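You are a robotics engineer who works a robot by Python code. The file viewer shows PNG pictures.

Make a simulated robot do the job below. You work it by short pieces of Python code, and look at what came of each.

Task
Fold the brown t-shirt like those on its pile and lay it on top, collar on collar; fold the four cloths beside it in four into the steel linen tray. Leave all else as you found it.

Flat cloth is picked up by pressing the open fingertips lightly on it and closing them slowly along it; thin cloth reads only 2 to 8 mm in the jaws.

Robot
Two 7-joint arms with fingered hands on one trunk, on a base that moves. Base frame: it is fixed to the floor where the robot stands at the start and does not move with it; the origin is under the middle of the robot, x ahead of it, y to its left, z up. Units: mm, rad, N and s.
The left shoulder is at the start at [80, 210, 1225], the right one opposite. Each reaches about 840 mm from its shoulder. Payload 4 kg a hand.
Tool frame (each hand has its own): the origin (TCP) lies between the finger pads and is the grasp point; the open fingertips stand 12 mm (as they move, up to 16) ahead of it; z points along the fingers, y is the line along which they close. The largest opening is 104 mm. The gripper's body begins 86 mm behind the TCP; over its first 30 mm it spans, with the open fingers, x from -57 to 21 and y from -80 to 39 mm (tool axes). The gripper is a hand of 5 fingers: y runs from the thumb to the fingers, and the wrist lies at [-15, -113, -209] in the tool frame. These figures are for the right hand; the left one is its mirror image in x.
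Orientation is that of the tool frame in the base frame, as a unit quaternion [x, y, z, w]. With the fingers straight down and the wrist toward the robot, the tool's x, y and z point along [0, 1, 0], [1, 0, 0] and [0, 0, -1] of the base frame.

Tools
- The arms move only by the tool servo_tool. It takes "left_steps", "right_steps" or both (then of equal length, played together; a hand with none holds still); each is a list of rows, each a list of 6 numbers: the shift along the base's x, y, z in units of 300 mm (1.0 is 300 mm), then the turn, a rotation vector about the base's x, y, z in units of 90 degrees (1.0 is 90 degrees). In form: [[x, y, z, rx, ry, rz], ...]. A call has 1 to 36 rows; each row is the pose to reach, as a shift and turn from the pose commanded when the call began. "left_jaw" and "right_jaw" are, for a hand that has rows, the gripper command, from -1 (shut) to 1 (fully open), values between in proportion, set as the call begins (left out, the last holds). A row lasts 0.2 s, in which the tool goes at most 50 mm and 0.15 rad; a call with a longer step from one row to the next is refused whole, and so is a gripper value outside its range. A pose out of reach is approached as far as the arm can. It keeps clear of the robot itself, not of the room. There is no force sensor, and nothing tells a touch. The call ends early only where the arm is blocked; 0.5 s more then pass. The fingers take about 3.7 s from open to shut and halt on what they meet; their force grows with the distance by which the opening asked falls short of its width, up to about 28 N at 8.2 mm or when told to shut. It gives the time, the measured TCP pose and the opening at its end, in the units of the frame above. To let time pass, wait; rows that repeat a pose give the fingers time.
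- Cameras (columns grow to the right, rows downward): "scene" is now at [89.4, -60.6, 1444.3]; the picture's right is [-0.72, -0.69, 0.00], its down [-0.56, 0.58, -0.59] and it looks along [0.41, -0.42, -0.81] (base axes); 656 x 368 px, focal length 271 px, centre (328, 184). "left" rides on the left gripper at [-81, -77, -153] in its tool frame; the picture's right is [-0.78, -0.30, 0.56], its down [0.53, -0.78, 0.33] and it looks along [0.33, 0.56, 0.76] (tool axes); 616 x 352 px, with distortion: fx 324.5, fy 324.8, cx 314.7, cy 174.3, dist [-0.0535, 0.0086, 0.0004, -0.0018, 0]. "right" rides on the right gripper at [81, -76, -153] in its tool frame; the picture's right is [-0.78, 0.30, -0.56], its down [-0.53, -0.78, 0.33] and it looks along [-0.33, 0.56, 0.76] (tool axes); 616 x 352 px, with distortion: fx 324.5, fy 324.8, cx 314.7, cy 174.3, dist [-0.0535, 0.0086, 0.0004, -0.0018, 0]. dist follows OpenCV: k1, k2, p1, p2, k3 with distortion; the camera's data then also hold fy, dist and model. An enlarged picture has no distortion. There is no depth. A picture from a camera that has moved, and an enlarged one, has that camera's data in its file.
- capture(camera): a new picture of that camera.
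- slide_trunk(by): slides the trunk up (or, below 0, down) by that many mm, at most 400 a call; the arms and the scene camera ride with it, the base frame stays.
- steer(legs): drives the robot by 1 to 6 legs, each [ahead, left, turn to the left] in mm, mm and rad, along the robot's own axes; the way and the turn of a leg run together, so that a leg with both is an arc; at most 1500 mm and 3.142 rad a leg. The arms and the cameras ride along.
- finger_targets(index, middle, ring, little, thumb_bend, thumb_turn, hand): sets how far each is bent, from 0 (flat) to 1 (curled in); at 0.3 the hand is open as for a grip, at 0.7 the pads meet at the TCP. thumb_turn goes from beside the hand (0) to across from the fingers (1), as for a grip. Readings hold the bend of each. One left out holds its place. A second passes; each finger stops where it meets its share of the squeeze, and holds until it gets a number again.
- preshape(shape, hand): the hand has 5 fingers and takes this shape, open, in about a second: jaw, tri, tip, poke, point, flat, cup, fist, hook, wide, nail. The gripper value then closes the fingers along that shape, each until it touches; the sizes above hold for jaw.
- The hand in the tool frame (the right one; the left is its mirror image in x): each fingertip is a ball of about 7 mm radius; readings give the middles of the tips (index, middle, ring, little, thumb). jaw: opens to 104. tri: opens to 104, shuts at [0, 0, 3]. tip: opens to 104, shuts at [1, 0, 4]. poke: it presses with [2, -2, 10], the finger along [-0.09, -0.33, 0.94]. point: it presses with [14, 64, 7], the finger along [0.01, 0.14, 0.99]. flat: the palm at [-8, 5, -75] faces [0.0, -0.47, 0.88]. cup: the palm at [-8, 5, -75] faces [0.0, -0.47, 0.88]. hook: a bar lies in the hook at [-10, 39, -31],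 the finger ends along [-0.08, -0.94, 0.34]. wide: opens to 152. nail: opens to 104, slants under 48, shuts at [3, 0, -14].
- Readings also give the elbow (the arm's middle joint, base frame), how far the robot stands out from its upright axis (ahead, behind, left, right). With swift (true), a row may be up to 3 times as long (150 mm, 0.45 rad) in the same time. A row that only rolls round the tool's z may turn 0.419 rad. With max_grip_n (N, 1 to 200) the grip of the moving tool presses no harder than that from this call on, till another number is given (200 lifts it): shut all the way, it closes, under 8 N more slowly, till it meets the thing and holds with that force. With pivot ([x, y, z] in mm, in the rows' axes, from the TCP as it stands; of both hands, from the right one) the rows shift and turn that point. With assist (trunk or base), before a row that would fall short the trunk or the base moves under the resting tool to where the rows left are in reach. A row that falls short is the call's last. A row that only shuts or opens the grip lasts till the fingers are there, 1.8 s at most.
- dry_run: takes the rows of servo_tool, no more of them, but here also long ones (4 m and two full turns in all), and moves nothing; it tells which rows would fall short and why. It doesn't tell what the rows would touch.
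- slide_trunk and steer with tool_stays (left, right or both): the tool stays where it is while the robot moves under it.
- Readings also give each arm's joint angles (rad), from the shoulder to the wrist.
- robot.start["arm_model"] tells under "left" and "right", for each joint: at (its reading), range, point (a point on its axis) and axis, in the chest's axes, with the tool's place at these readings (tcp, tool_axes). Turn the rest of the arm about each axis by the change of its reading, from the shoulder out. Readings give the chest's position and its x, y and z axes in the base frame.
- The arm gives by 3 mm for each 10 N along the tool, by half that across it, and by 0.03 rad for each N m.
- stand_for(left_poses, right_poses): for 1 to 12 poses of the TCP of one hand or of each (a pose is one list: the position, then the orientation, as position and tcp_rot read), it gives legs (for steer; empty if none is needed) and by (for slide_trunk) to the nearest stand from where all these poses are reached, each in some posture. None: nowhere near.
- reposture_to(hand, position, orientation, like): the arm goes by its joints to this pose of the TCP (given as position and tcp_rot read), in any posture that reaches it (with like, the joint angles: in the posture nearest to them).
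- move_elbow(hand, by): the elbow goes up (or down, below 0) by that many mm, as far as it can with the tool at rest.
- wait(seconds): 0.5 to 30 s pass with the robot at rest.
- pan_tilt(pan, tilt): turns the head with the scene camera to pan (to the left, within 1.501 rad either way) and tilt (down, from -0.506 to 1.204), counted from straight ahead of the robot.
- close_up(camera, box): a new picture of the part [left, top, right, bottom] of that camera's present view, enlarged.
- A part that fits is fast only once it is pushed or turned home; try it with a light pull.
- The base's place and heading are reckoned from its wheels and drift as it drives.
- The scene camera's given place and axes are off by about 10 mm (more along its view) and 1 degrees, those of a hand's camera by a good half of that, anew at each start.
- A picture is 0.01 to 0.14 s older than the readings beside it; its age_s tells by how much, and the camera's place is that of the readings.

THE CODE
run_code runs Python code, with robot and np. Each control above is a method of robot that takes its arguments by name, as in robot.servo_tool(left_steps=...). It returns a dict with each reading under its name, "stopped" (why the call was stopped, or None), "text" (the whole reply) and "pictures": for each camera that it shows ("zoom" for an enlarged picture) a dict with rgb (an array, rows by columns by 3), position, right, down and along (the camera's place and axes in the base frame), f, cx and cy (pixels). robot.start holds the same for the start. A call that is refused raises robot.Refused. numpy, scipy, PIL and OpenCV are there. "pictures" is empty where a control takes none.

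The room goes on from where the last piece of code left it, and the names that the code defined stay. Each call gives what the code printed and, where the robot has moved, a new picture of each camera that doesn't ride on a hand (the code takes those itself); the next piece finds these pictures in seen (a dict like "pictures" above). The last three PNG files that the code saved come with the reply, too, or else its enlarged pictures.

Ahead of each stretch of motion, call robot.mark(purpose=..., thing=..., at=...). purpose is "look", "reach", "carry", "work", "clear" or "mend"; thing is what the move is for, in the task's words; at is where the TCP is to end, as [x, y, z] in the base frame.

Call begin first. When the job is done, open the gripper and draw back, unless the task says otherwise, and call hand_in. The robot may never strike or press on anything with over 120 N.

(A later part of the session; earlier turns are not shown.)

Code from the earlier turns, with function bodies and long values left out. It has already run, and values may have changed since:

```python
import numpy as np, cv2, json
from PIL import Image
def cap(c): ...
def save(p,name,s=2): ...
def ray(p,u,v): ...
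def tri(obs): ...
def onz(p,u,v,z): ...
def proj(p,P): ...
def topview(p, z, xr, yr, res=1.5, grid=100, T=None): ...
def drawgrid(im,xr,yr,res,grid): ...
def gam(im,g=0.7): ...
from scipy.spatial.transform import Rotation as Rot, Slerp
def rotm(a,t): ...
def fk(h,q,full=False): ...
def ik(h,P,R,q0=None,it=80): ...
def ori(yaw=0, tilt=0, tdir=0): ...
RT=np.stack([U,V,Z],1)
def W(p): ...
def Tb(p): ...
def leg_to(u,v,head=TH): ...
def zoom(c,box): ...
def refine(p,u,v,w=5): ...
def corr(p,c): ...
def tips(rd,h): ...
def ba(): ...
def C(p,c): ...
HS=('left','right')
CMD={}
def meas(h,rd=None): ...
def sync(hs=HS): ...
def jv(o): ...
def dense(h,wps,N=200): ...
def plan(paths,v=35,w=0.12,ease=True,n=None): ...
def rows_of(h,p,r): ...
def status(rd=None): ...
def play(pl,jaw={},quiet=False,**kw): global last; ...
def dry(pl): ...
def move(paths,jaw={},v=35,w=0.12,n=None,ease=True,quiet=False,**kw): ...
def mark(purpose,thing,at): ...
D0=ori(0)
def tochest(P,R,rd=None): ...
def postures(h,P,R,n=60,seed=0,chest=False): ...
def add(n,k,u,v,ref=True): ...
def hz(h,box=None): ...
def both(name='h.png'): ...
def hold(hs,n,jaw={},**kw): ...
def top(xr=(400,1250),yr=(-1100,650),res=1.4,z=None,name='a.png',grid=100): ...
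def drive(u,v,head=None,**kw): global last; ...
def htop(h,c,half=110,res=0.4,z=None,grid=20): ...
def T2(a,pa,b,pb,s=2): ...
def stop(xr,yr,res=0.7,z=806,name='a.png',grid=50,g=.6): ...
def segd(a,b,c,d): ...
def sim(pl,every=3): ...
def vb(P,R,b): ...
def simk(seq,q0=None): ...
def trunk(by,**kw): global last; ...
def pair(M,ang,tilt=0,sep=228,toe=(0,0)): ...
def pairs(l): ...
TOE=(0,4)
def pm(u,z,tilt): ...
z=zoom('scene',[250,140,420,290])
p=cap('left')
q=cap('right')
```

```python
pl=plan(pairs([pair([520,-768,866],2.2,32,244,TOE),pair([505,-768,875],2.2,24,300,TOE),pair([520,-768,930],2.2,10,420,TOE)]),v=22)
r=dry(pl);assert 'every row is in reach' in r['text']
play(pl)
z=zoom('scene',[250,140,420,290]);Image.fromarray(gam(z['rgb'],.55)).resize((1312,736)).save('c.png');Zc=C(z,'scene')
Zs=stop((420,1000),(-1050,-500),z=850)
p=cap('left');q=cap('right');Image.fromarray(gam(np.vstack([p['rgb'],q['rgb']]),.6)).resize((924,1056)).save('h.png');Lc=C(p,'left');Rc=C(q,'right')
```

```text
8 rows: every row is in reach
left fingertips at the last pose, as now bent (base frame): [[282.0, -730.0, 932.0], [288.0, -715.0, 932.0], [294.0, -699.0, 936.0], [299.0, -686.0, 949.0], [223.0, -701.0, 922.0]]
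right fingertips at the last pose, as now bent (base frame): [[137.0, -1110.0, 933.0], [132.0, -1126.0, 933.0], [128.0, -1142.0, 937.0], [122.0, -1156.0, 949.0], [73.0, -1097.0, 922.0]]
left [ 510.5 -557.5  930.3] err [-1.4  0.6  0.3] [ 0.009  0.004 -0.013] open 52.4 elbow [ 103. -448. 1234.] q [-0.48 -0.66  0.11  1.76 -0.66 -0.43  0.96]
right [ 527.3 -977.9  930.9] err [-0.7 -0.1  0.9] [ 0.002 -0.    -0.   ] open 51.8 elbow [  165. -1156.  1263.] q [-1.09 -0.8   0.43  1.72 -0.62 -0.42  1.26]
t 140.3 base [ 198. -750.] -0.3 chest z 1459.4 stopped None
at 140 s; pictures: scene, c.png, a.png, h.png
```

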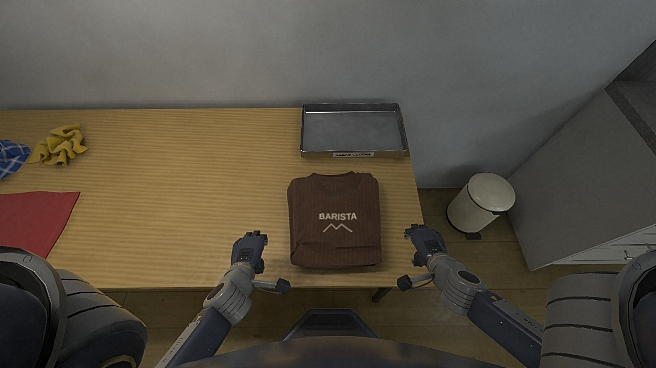

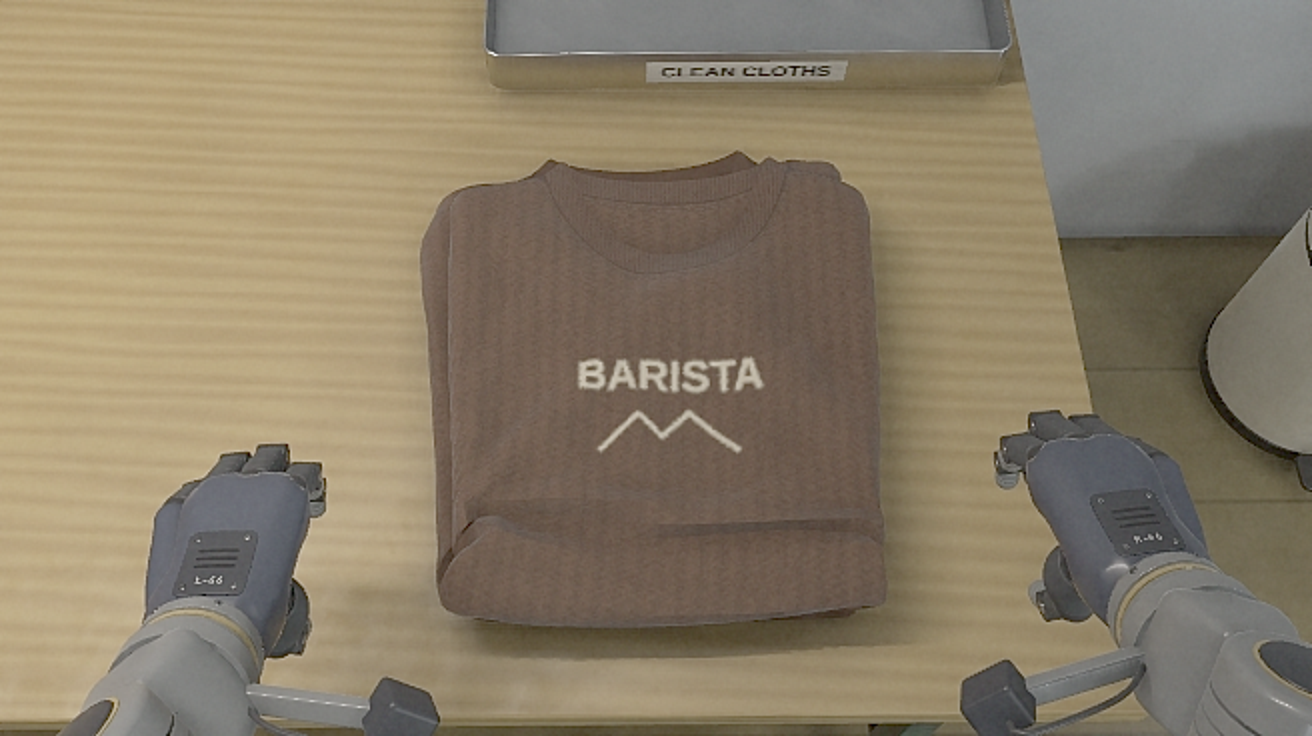

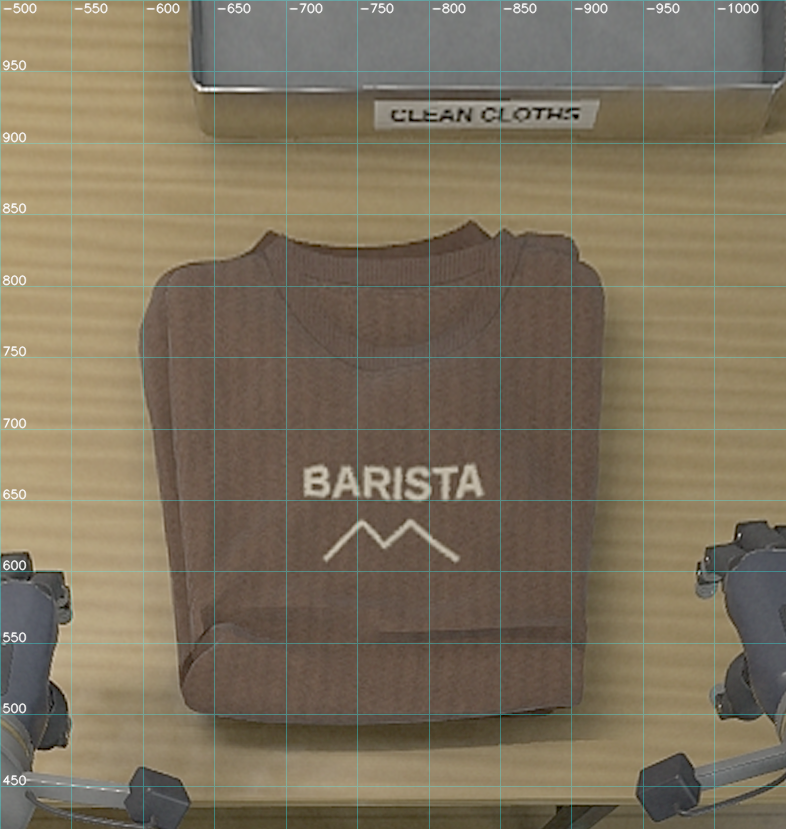

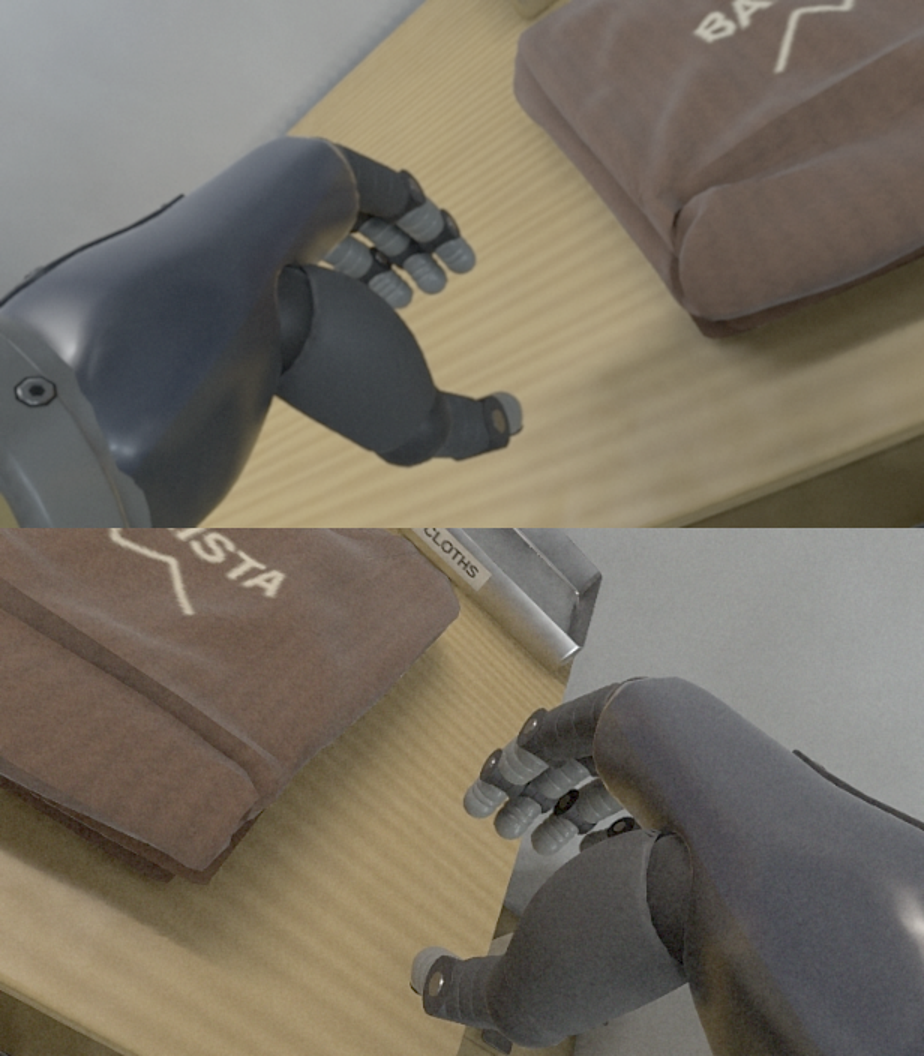

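```python
def T3(obs):
    P,e=tri(obs);return Tb(P).round(1),e
hl=lambda u,v:(Lc,u/1.5,v/1.5);hr=lambda u,v:(Rc,u/1.5,(v-528)/1.5);hs=lambda u,v:(Zc,u/2,v/2)
print('M left end',T3([hs(598,452),hl(779,71)]))
print('M right end',T3([hs(741,451),hr(190,612)]))
print('M peak L',T3([hs(639,412),hl(797,10)]))
print('roll left',T3([hs(483,517),hl(712,187)]))
print('front right corner',T3([hs(885,603),hr(203,869)]))
print('roll right',T3([hs(880,535),hr(250,790)]))
print('right shoulder',T3([hs(866,198),hr(459,607)]))
z=zoom('left',[330,0,616,250]);Image.fromarray(gam(z['rgb'],.55)).resize((1232,704)).save('l.png')
z=zoom('right',[0,0,320,250]);Image.fromarray(gam(z['rgb'],.55)).resize((1232,704)).save('r.png')
```

```text
M left end (array([ 604.3, -726.3,  858.1]), [1.2, 1.2])
M right end (array([ 600.6, -820.8,  869.8]), [1.3, 1.3])
M peak L (array([ 630.7, -753.4,  861.7]), [1.0, 1.0])
roll left (array([ 551.1, -660.1,  878.6]), [4.2, 4.2])
front right corner (array([ 502.2, -902.9,  872.6]), [1.0, 1.0])
roll right (array([ 538.4, -899.6,  881.3]), [2.9, 2.9])
right shoulder (array([ 793.5, -918.7,  864.7]), [1.0, 1.0])
at 140 s; pictures: l.png, r.png
```

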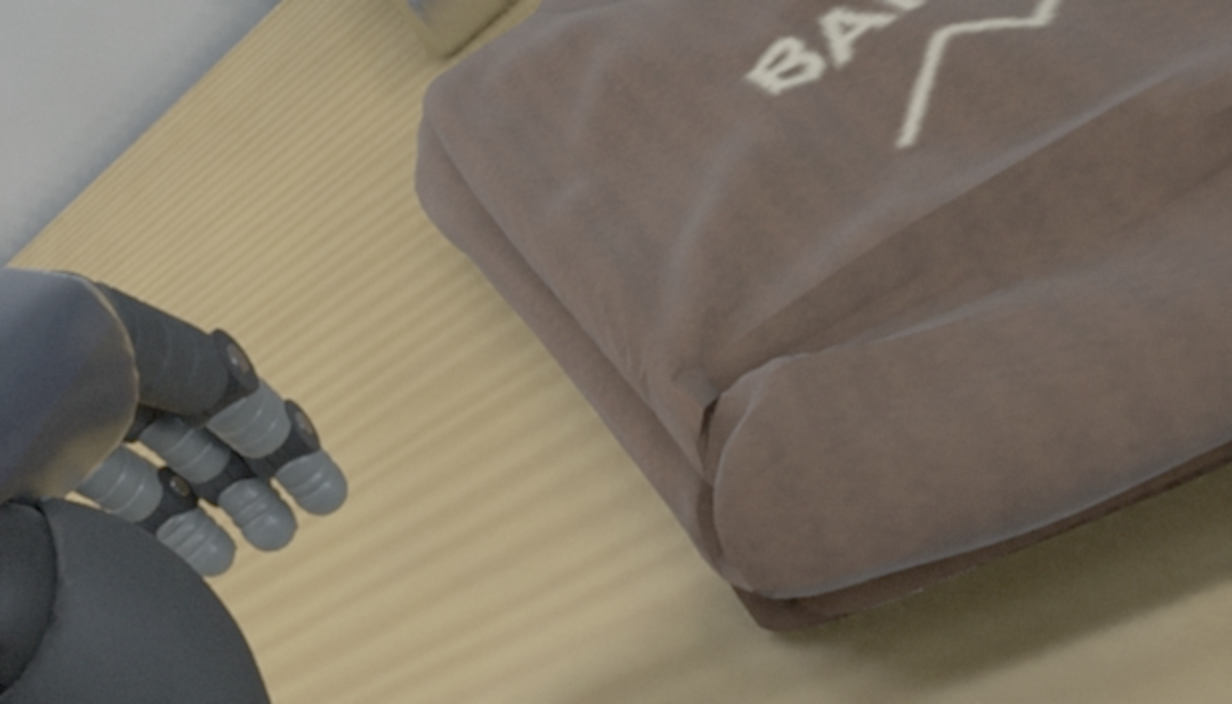

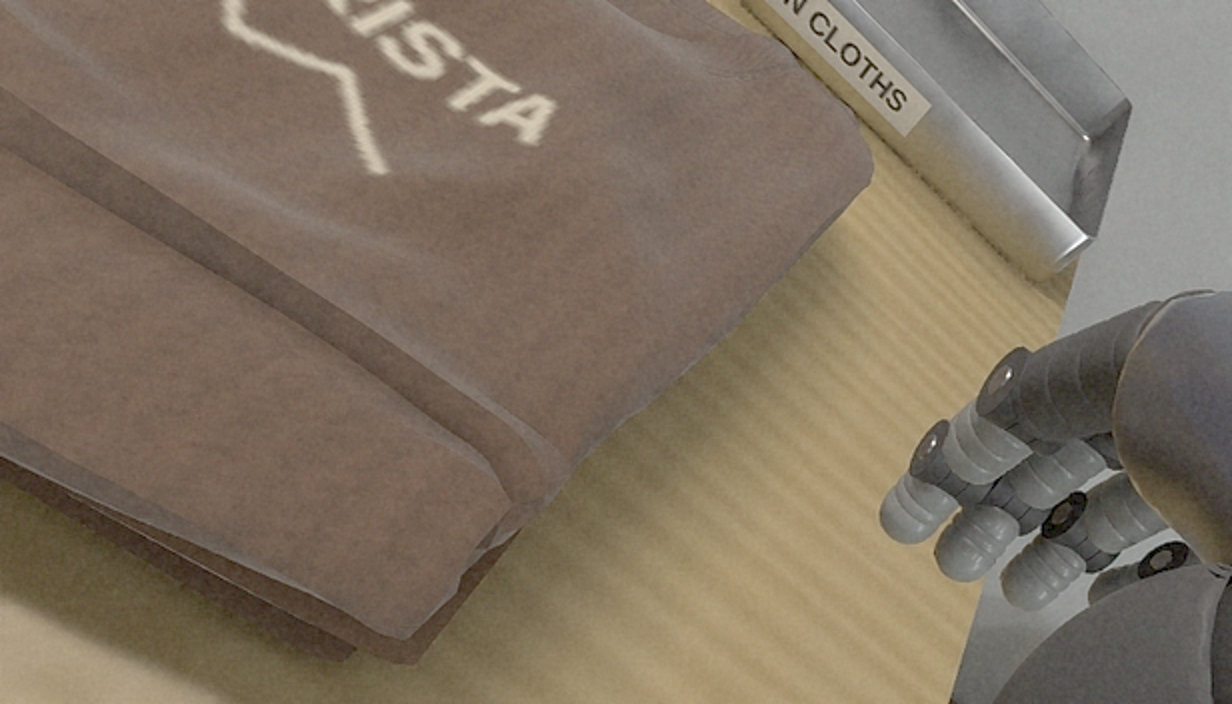

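```python
mark('work','folded brown t-shirt: pat the fold flat',[535,-770,845])
trunk(-200,tool_stays='both')
def palm(h,P,yaw):
    R=ori(yaw,28,yaw);return (np.array(P,float)-R@np.array([8 if h=='left' else -8,5,-75]),R)
pl=plan({'left':[([530,-600,925],ori(-30,20,-30)),palm('left',[528,-655,945],-65),palm('left',[528,-655,846],-65)],
         'right':[([540,-935,925],ori(35,20,35)),palm('right',[534,-885,945],68),palm('right',[534,-885,846],68)]},v=30)
dry(pl);sim(pl,4)
```

```text
left [ 510.7 -556.8  931. ] err [-1.3  1.3  1. ] [ 0.009  0.004 -0.013] open 52.4 elbow [ 108. -398. 1057.] q [-0.7  -0.77  0.31  2.46 -0.25 -1.02  0.64]
right [ 527.8 -977.8  931.3] err [-0.2  0.   1.3] [0.003 0.001 0.   ] open 51.8 elbow [  172. -1220.  1154.] q [-1.24 -1.16  0.74  2.4   0.02 -0.81  0.96]
t 143.8 base [ 198. -750.] -0.3 chest z 1258.8 stopped None
16 rows: every row is in reach
left fingertips at the last pose, as now bent (base frame): [[218.0, -870.0, 790.0], [235.0, -870.0, 790.0], [252.0, -868.0, 794.0], [265.0, -864.0, 806.0], [222.0, -811.0, 759.0]]
right fingertips at the last pose, as now bent (base frame): [[179.0, -969.0, 790.0], [191.0, -981.0, 790.0], [203.0, -994.0, 794.0], [210.0, -1008.0, 805.0], [141.0, -1015.0, 760.0]]
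0  l [ 514. -560.  930.] e0/0.00 elb[ -94.  353. -202.] q4 2.44 q6 -0.98 | r [ 529. -976.  930.] e0/0.00 elb[ -39. -461. -114.] q4 2.38 q6 -0.76 | gap 221 4 4
4  l [ 528. -589.  927.] e0/0.00 elb[ -66.  424. -156.] q4 2.34 q6 -0.54 | r [ 539. -946.  927.] e0/0.00 elb[ -50. -455. -114.] q4 2.25 q6 -0.38 | gap 272 4 4
8  l [ 533. -653.  908.] e0/0.00 elb[  48.  483. -124.] q4 2.14 q6 -0.18 | r [ 539. -884.  908.] e0/0.00 elb[  10. -473. -126.] q4 2.06 q6 -0.33 | gap 175 3 3
12  l [ 534. -686.  849.] e0/0.00 elb[ 130.  477. -131.] q4 1.82 q6 0.17 | r [ 538. -853.  849.] e0/0.00 elb[  26. -432. -194.] q4 1.75 q6 -0.68 | gap 111 3 3
15  l [ 534. -686.  777.] e0/0.00 elb[ 119.  450. -177.] q4 1.57 q6 0.30 | r [ 538. -853.  777.] e0/0.00 elb[  26. -399. -227.] q4 1.50 q6 -0.75 | gap 111 3 3
at 144 s; pictures: scene
```

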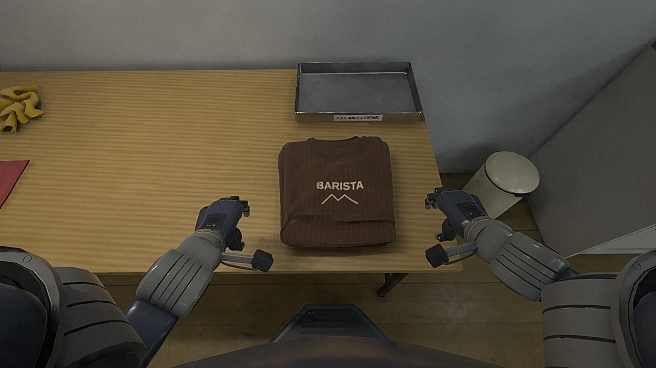

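```python
last=robot.preshape(shape='flat',hand='left');last=robot.preshape(shape='flat',hand='right')
pl=plan({'left':[palm('left',[512,-585,945],-35),palm('left',[526,-640,897],-65)],'right':[palm('right',[522,-950,945],38),palm('right',[532,-897,897],68)]},v=30)
r=dry(pl);assert 'every row is in reach' in r['text']
play(pl)
for h in HS: print(Tb(tips(last,h)).round(0))
z=zoom('scene',[200,130,480,300]);Image.fromarray(gam(z['rgb'],.55)).resize((1312,736)).save('c.png')
p=cap('left');q=cap('right');Image.fromarray(gam(np.vstack([p['rgb'],q['rgb']]),.6)).resize((924,1056)).save('h.png')
```

```text
12 rows: every row is in reach
left fingertips at the last pose, as now bent (base frame): [[216.0, -899.0, 895.0], [239.0, -909.0, 896.0], [261.0, -900.0, 898.0], [283.0, -873.0, 896.0], [187.0, -854.0, 897.0]]
right fingertips at the last pose, as now bent (base frame): [[198.0, -947.0, 889.0], [221.0, -956.0, 887.0], [229.0, -977.0, 887.0], [228.0, -1009.0, 892.0], [141.0, -955.0, 895.0]]
left [ 530.9 -670.   828.1] err [-0.9  1.3 -0.3] [ 0.01  -0.003 -0.013] open 96.0 elbow [ 329. -272. 1130.] q [-1.79 -1.07  0.65  1.76  0.01  0.25  0.6 ]
right [ 535.7 -865.1  828.9] err [-0.4  0.3  0.5] [-0.003  0.003 -0.   ] open 96.0 elbow [  315. -1234.  1143.] q [-1.75 -1.12  0.69  1.69 -0.21  0.42  0.83]
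t 148.5 base [ 198. -750.] -0.3 chest z 1259.5 stopped None
[[ 550. -743.  893.]
 [ 575. -743.  896.]
 [ 592. -726.  897.]
 [ 601. -693.  895.]
 [ 506. -712.  896.]]
[[ 553. -793.  895.]
 [ 578. -792.  896.]
 [ 594. -809.  895.]
 [ 606. -839.  897.]
 [ 507. -825.  896.]]
at 148 s; pictures: scene, c.png, h.png
```

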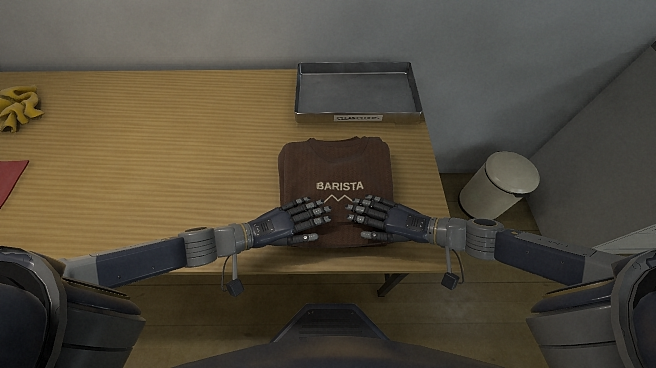

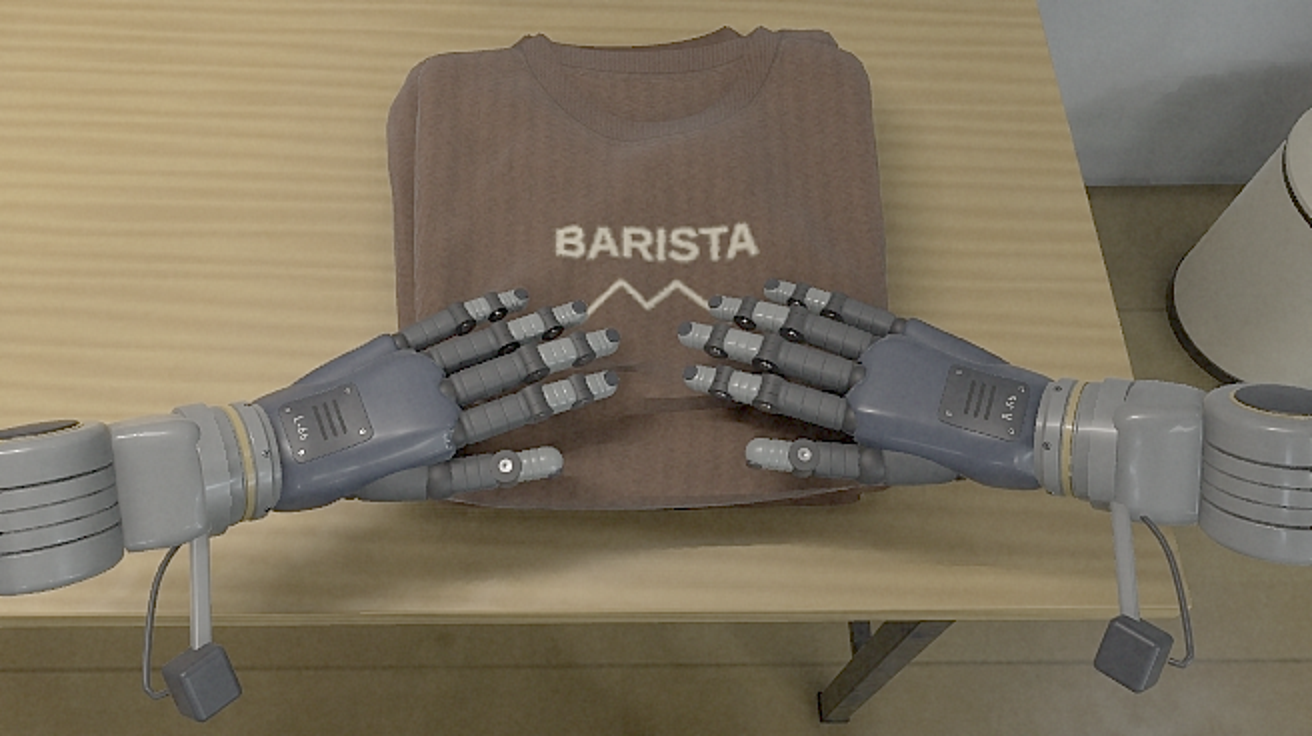

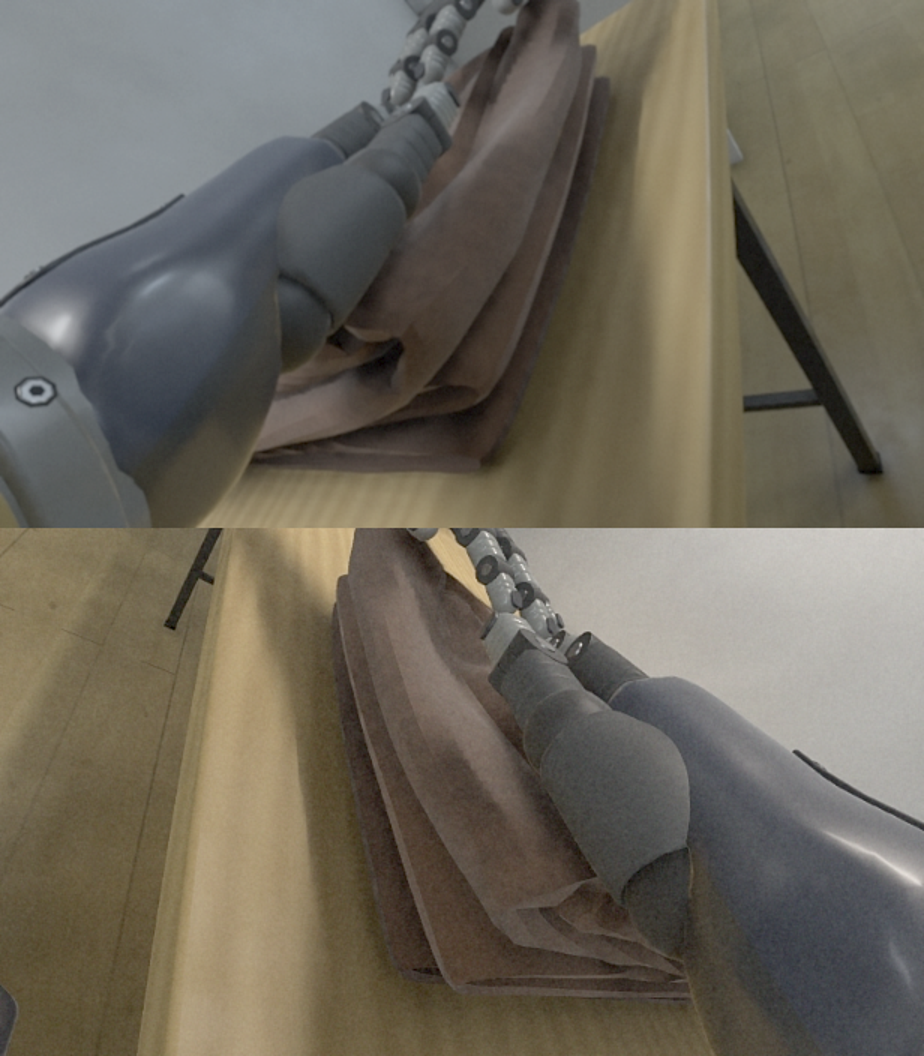

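```python
move({h:[CMD[h][0]-[0,0,40]] for h in HS},v=12)
for h in HS: print(Tb(tips(last,h)).round(0)[:,2])
p=cap('left');q=cap('right');Image.fromarray(gam(np.vstack([p['rgb'],q['rgb']]),.6)).resize((924,1056)).save('h.png')
```

```text
left [ 530.6 -670.3  788.7] err [-1.2  1.   0.3] [ 0.009 -0.006 -0.012] open 96.0 elbow [ 315. -288. 1097.] q [-1.75 -0.95  0.64  1.61 -0.16  0.32  0.69]
right [ 535.4 -865.   790.1] err [-0.7  0.5  1.7] [0.001 0.001 0.001] open 96.0 elbow [  293. -1214.  1100.] q [-1.68 -0.96  0.72  1.55 -0.44  0.51  0.93]
t 149.8 base [ 198. -750.] -0.3 chest z 1258.9 stopped None
[854. 856. 858. 856. 857.]
[857. 858. 857. 858. 857.]
at 150 s; pictures: scene, h.png
```

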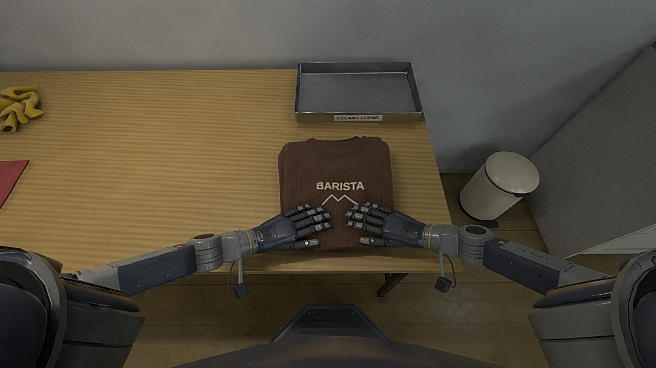

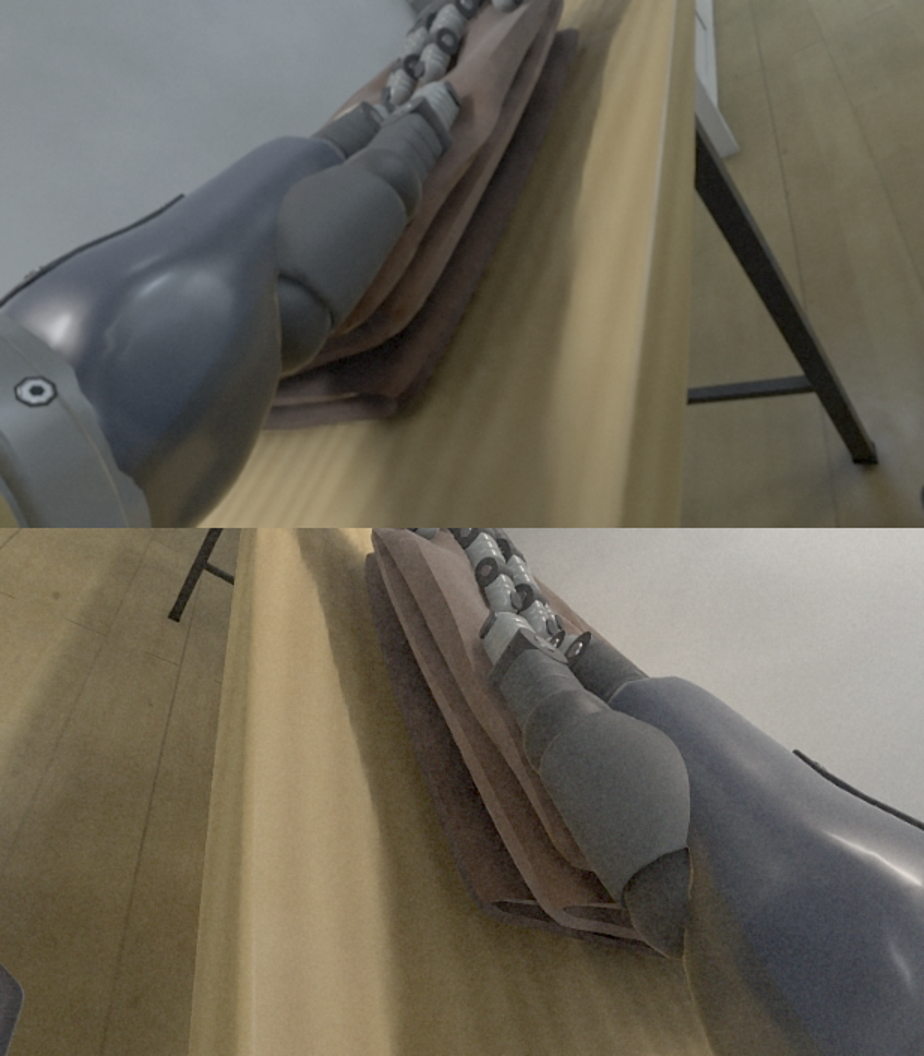

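```python
move({'left':[CMD['left'][0]-[0,0,5]],'right':[CMD['right'][0]-[0,0,2]]},n=2)
mark('clear','folded brown t-shirt',[560,-770,950])
pl=plan({'left':[CMD['left'][0]+[0,0,55],([540,-610,900],ori(-35,18,-35)),([580,-560,950],ori(0,5))],'right':[CMD['right'][0]+[0,0,55],([545,-925,900],ori(35,18,35)),([580,-950,950],ori(0,5))]},v=32,w=0.135)
r=dry(pl);assert 'every row is in reach' in r['text']
play(pl)
z=zoom('scene',[240,110,440,280]);Image.fromarray(gam(z['rgb'],.55)).resize((1312,736)).save('c.png');Zc=C(z,'scene')
Zs=stop((420,1250),(-1100,-500),z=850,res=0.9)
p=cap('left');q=cap('right');Image.fromarray(gam(np.vstack([p['rgb'],q['rgb']]),.6)).resize((924,1056)).save('h.png');Lc=C(p,'left');Rc=C(q,'right')
```

```text
left [ 530.3 -670.8  786.4] err [-1.5  0.5  3. ] [ 0.005 -0.007 -0.012] open 96.0 elbow [ 314. -290. 1095.] q [-1.75 -0.94  0.64  1.6  -0.17  0.33  0.68]
right [ 535.  -864.9  788.1] err [-1.1  0.5  1.7] [ 0.001  0.001 -0.001] open 96.0 elbow [  285. -1210.  1094.] q [-1.66 -0.94  0.73  1.54 -0.51  0.52  0.97]
t 151.0 base [ 198. -750.] -0.3 chest z 1259.9 stopped None
13 rows: right hand would fall short: row 12, 13 (row 12: joint 5, 7 at its end (1 is at the shoulder); short by 10.0 mm and 0.105 rad; another posture of the arm reaches the last pose; with assist the robot looks for a place from which the rows are in reach)
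left fingertips at the last pose, as now bent (base frame): [[396.0, -790.0, 982.0], [414.0, -773.0, 979.0], [417.0, -750.0, 985.0], [403.0, -720.0, 993.0], [345.0, -801.0, 1002.0]]
right fingertips at the last pose, as now bent (base frame): [[253.0, -1126.0, 984.0], [255.0, -1152.0, 980.0], [237.0, -1168.0, 983.0], [207.0, -1179.0, 994.0], [227.0, -1084.0, 1003.0]]
Traceback (most recent call last):
  File "code65", line 4, in <module>
    r=dry(pl);assert 'every row is in reach' in r['text']
                     ^^^^^^^^^^^^^^^^^^^^^^^^^^^^^^^^^^^^
AssertionError
at 151 s; pictures: scene
```

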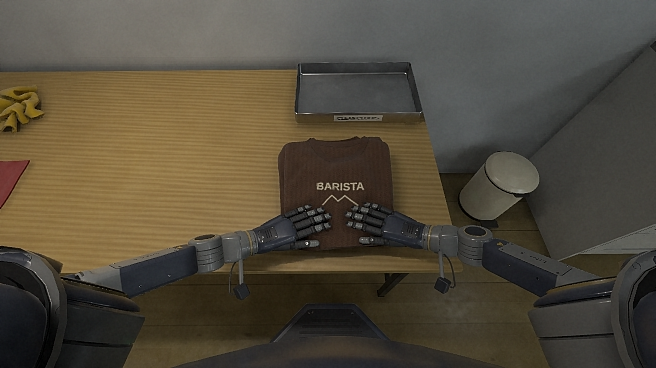

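```python
for nm,(a,b,c) in {'untilt first':((-62,5),(-35,0),(0,0)),'mid':((-55,10),(-30,3),(0,0)),'b':((-65,0),(-40,0),(-10,0))}.items():
    pl=plan({'left':[CMD['left'][0]+[0,0,55],([550,-650,915],ori(a[0],a[1],a[0])),([575,-590,940],ori(b[0],b[1],b[0])),([600,-550,940],ori(c[0]))],
             'right':[CMD['right'][0]+[0,0,55],([555,-885,915],ori(-a[0]+3,a[1],-a[0])),([578,-930,940],ori(-b[0],b[1],-b[0])),([600,-950,940],ori(-c[0]))]},v=32,w=0.135)
    print(nm);r=dry(pl)
    if nm=='untilt first': sim(pl,3);pl0=pl
```

```text
untilt first
16 rows: left hand would fall short: row 14, 15, 16 (row 14: joint 5, 7 at its end (1 is at the shoulder); short by 5.0 mm and 0.087 rad; another posture of the arm reaches the last pose; with assist the robot looks for a place from which the rows are in reach)
right hand would fall short: row 14, 15, 16 (row 14: joint 5, 7 at its end (1 is at the shoulder); short by 2.0 mm and 0.07 rad; another posture of the arm reaches the last pose; with assist the robot looks for a place from which the rows are in reach)
left fingertips at the last pose, as now bent (base frame): [[420.0, -789.0, 964.0], [439.0, -772.0, 960.0], [442.0, -750.0, 966.0], [428.0, -720.0, 976.0], [373.0, -799.0, 988.0]]
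right fingertips at the last pose, as now bent (base frame): [[274.0, -1135.0, 966.0], [275.0, -1160.0, 961.0], [259.0, -1176.0, 965.0], [229.0, -1189.0, 977.0], [249.0, -1094.0, 988.0]]
0  l [ 532. -671.  796.] e0/0.00 elb[ 112.  463. -161.] q4 1.63 q6 0.31 | r [ 536. -865.  799.] e0/0.00 elb[  88. -464. -157.] q4 1.57 q6 0.51 | gap 138 3 3
3  l [ 536. -666.  875.] e0/0.00 elb[ 123.  485. -115.] q4 1.97 q6 -0.23 | r [ 541. -870.  877.] e0/0.00 elb[  88. -486. -116.] q4 1.91 q6 0.43 | gap 148 3 3
6  l [ 556. -638.  924.] e0/0.00 elb[ 125.  474. -139.] q4 2.13 q6 -0.84 | r [ 561. -895.  924.] e0/0.00 elb[ 104. -483. -121.] q4 2.08 q6 0.80 | gap 201 3 3
9  l [ 574. -593.  940.] e0/0.00 elb[ 104.  472. -147.] q4 2.19 q6 -1.02 | r [ 577. -928.  940.] e0/0.00 elb[  57. -395. -235.] q4 2.15 q6 1.30 | gap 251 4 4
12  l [ 589. -564.  940.] e0/0.00 elb[  92.  454. -177.] q4 2.21 q6 -1.20 | r [ 591. -944.  940.] e0/0.00 elb[  49. -263. -294.] q4 2.19 q6 1.53 | gap 217 4 4
15  l [ 600. -550.  940.] e0/0.00 elb[  99.  434. -200.] q4 2.21 q6 -1.38 | r [ 600. -950.  940.] e22/0.11 elb[  42. -223. -298.] q4 2.19 q6 1.50 | gap 190 4 4
mid
14 rows: left hand would fall short: row 12, 13, 14 (row 12: joint 5, 7 at its end (1 is at the shoulder); short by 4.0 mm and 0.07 rad; another posture of the arm reaches the last pose; with assist the robot looks for a place from which the rows are in reach)
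right hand would fall short: row 12, 13, 14 (row 12: joint 5, 7 at its end (1 is at the shoulder); short by 2.0 mm and 0.052 rad; another posture of the arm reaches the last pose; with assist the robot looks for a place from which the rows are in reach)
left fingertips at the last pose, as now bent (base frame): [[420.0, -789.0, 964.0], [439.0, -772.0, 960.0], [442.0, -750.0, 966.0], [428.0, -720.0, 976.0], [373.0, -799.0, 988.0]]
right fingertips at the last pose, as now bent (base frame): [[274.0, -1135.0, 966.0], [275.0, -1160.0, 961.0], [259.0, -1176.0, 965.0], [229.0, -1189.0, 977.0], [249.0, -1094.0, 988.0]]
b
15 rows: every row is in reach
left fingertips at the last pose, as now bent (base frame): [[410.0, -803.0, 964.0], [431.0, -789.0, 960.0], [439.0, -768.0, 966.0], [430.0, -736.0, 976.0], [362.0, -805.0, 988.0]]
right fingertips at the last pose, as now bent (base frame): [[277.0, -1118.0, 966.0], [283.0, -1143.0, 961.0], [269.0, -1162.0, 965.0], [243.0, -1179.0, 977.0], [245.0, -1082.0, 988.0]]
at 151 s; pictures: scene
```

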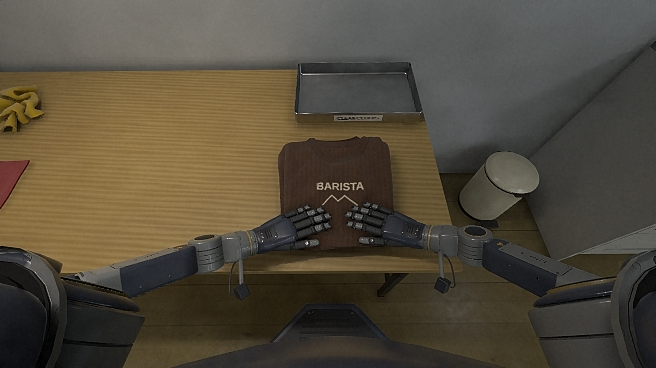

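```python
move({h:[CMD[h][0]+[0,0,45],CMD[h][0]+[0,(25 if h=='left' else -25),125]] for h in HS},v=30)
def repost(h,P,R,like,check=True):
    global last
    Pc,Rc_=tochest(P,R);q1,ep,er,_=ik(h,Pc,Rc_,like);q0=np.array(last[h+'_joint angles']);A=np.array(last['chest axes']).T
    tr=[Tb(A@fk(h,q0+(q1-q0)*s)[0]+last['chest position']).round(0).tolist() for s in np.linspace(0,1,6)];print(h,q1.round(2),tr)
    if check: return
    last=robot.reposture_to(hand=h,position=W(P).tolist(),orientation=Rot.from_matrix(RT@R).as_quat().tolist(),like=q1.tolist());CMD[h]=(np.array(P,float),R)
QN=[0,0.1,0,2,0,-1.4,0]
repost('left',np.array([640,-520,945.]),D0,QN);repost('right',np.array([640,-980,945.]),D0,QN)
```

```text
left [ 530.9 -645.2  908.9] err [-0.8  1.   0.5] [ 0.005 -0.007 -0.012] open 96.0 elbow [ 265. -259. 1151.] q [-1.56 -1.16  0.82  1.99 -0.88  0.36  1.53]
right [ 536.2 -890.   912.6] err [0.  0.5 1.2] [-0.001  0.002 -0.003] open 96.0 elbow [  232. -1231.  1139.] q [-1.47 -1.12  0.94  1.91 -0.93  0.63  1.55]
t 153.1 base [ 198. -750.] -0.3 chest z 1259.5 stopped None
left [ 0.08  0.13  0.06  2.08  0.07 -1.57 -0.11] [[530.0, -645.0, 910.0], [593.0, -616.0, 908.0], [623.0, -567.0, 891.0], [629.0, -543.0, 879.0], [636.0, -538.0, 897.0], [640.0, -520.0, 945.0]]
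right [ 0.08  0.14  0.07  2.07  0.09 -1.57 -0.13] [[535.0, -889.0, 913.0], [608.0, -907.0, 921.0], [644.0, -960.0, 907.0], [648.0, -985.0, 889.0], [647.0, -979.0, 900.0], [640.0, -980.0, 945.0]]
at 153 s; pictures: scene
```

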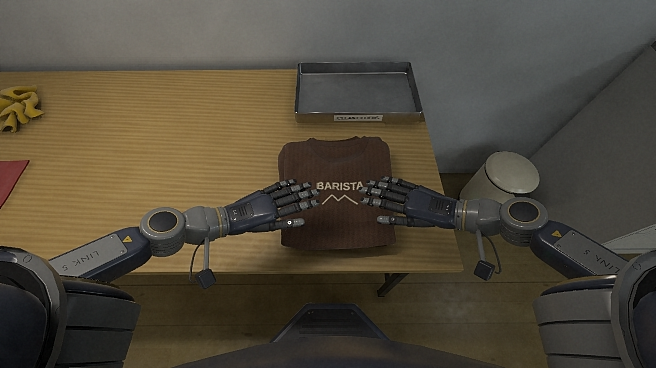

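```python
repost('left',np.array([640,-520,945.]),D0,QN,False);repost('right',np.array([640,-980,945.]),D0,QN,False)
last=robot.preshape(shape='jaw',hand='left');last=robot.preshape(shape='jaw',hand='right');status()
z=zoom('scene',[240,110,440,280]);Image.fromarray(gam(z['rgb'],.55)).resize((1312,736)).save('c.png');Zc=C(z,'scene')
Zs=stop((420,1250),(-1100,-500),z=850,res=0.9)
p=cap('left');q=cap('right');Image.fromarray(gam(np.vstack([p['rgb'],q['rgb']]),.6)).resize((924,1056)).save('h.png');Lc=C(p,'left');Rc=C(q,'right')
```

```text
left [ 0.08  0.13  0.06  2.08  0.07 -1.57 -0.11] [[530.0, -645.0, 910.0], [593.0, -616.0, 908.0], [623.0, -567.0, 891.0], [629.0, -543.0, 879.0], [636.0, -538.0, 897.0], [640.0, -520.0, 945.0]]
right [ 0.08  0.14  0.07  2.07  0.08 -1.57 -0.13] [[534.0, -889.0, 913.0], [608.0, -907.0, 920.0], [644.0, -960.0, 907.0], [648.0, -985.0, 889.0], [647.0, -979.0, 900.0], [640.0, -980.0, 945.0]]
left [ 640.1 -519.6  944.4] err [ 0.1  0.4 -0.6] [-0.003 -0.001 -0.   ] open 103.0 elbow [ 299. -540.  959.] q [ 0.06  0.13  0.09  2.09  0.08 -1.57 -0.12]
right [ 640.2 -979.7  944.5] err [ 0.2  0.3 -0.5] [ 0.002  0.006 -0.002] open 96.7 elbow [ 301. -959.  959.] q [ 0.07  0.14  0.08  2.08  0.08 -1.58 -0.12]
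t 161.8 base [ 198. -750.] -0.3 chest z 1258.7 stopped None
at 162 s; pictures: scene, c.png, a.png, h.png
```

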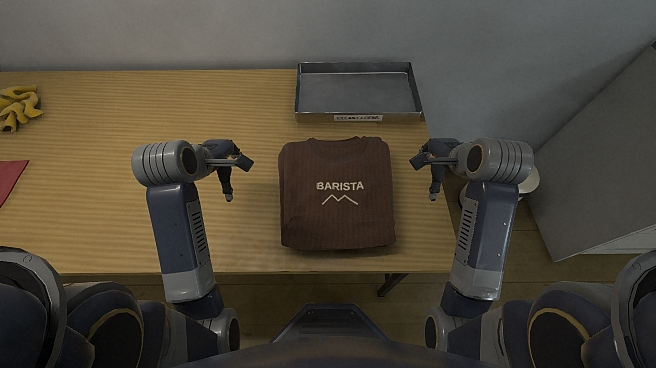

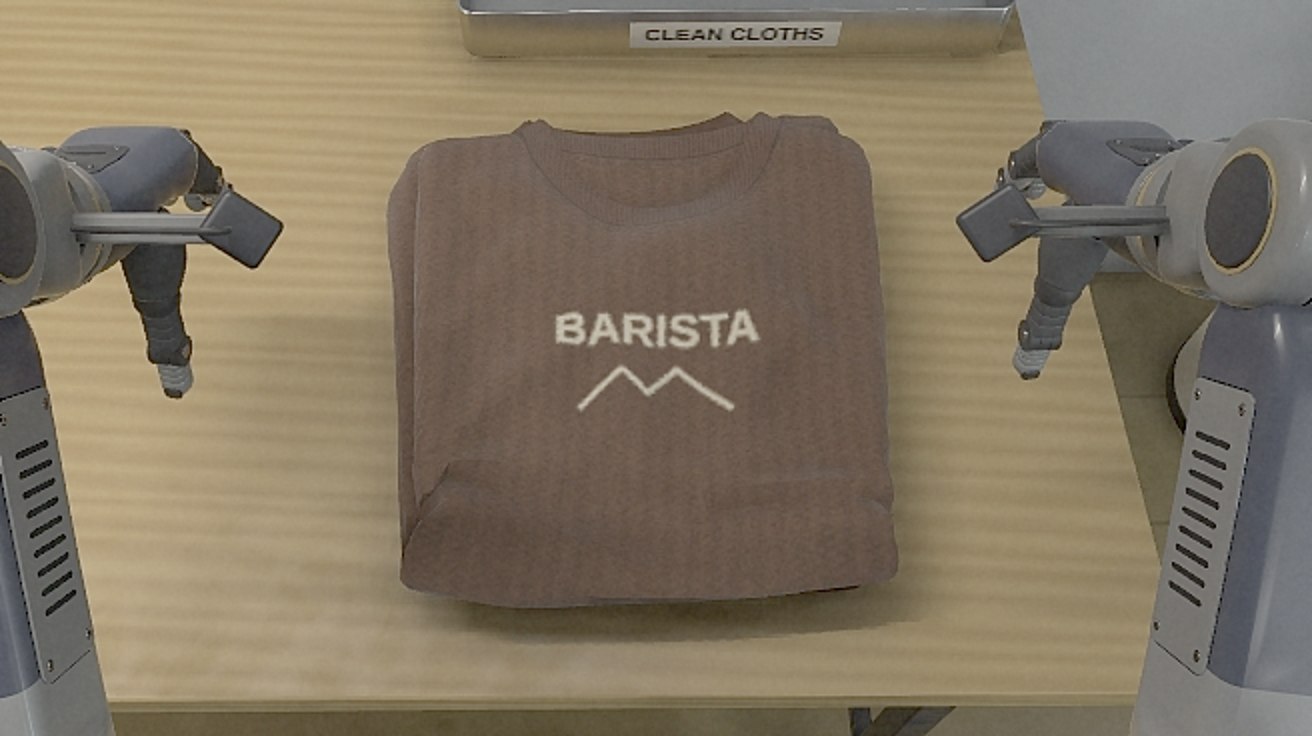

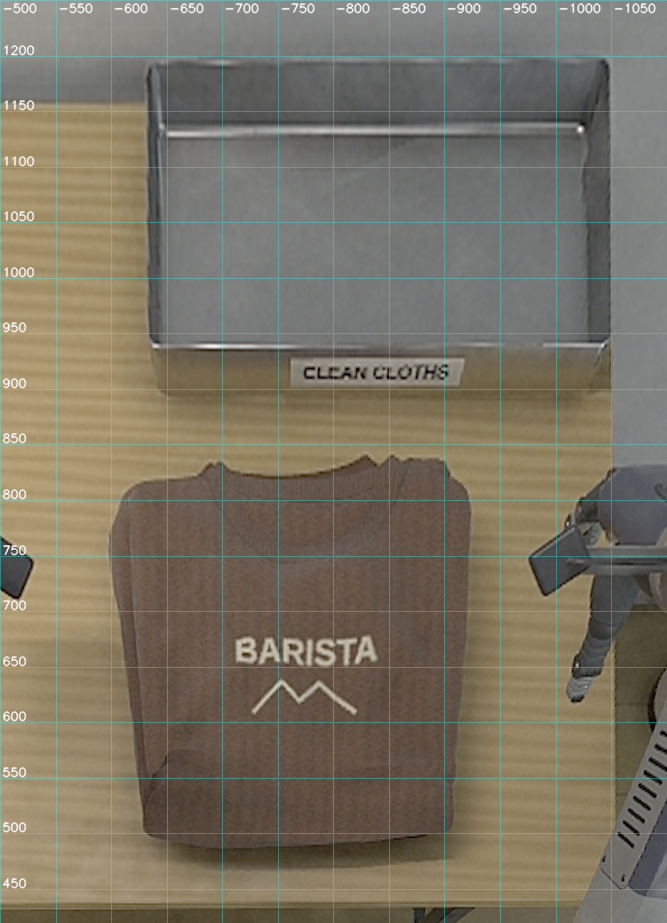

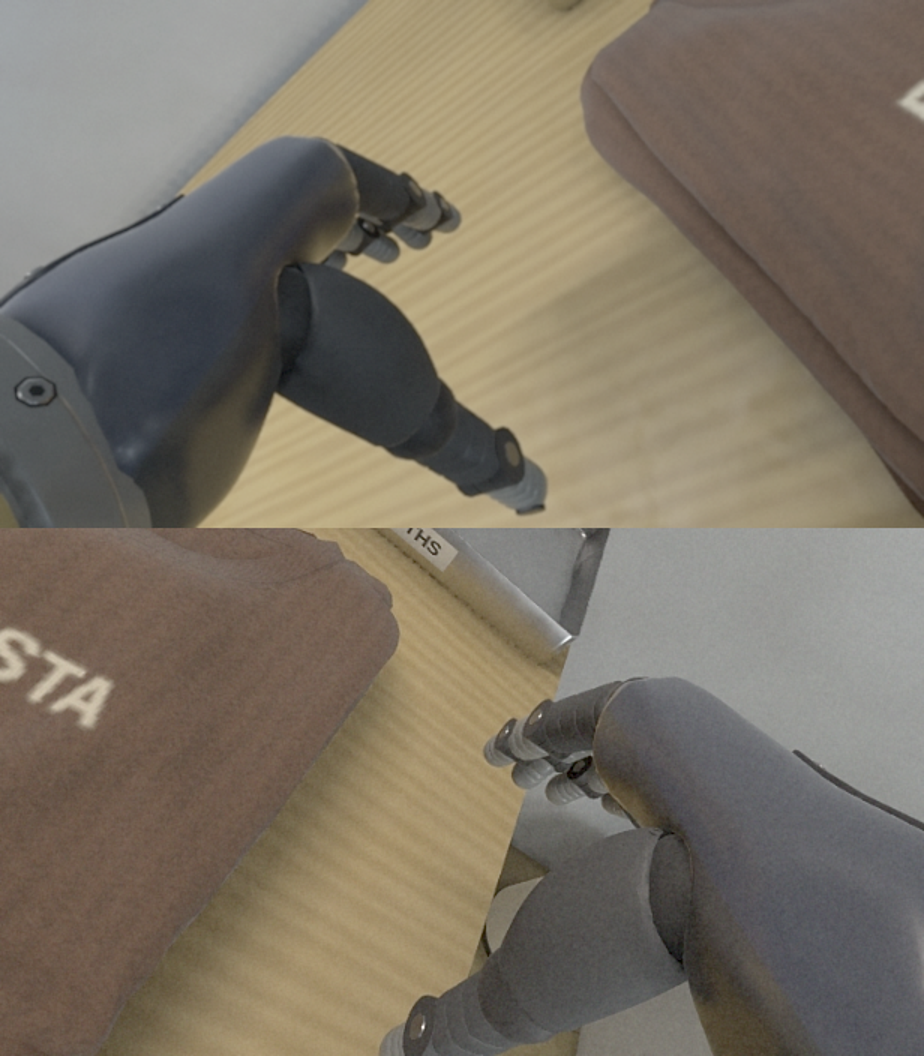

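```python
mark('reach','red cloth',[635,330,812])
drive(205,335,0)
Zs=stop((420,1200),(50,760),z=803,res=0.8,g=.75)
```

```text
left [632.  545.6 944.6] err [ 0.1  0.4 -0.6] [-0.002  0.001 -0.   ] open 103.0 elbow [291. 517. 959.] q [ 0.06  0.13  0.09  2.09  0.08 -1.57 -0.12]
right [644.5  85.8 944.4] err [ 0.2  0.3 -0.5] [ 0.003  0.005 -0.002] open 101.5 elbow [304.  98. 959.] q [ 0.07  0.14  0.08  2.08  0.08 -1.58 -0.12]
t 167.9 base [199. 309.] 1.4 chest z 1258.7 stopped None
at 168 s; pictures: scene, a.png
```

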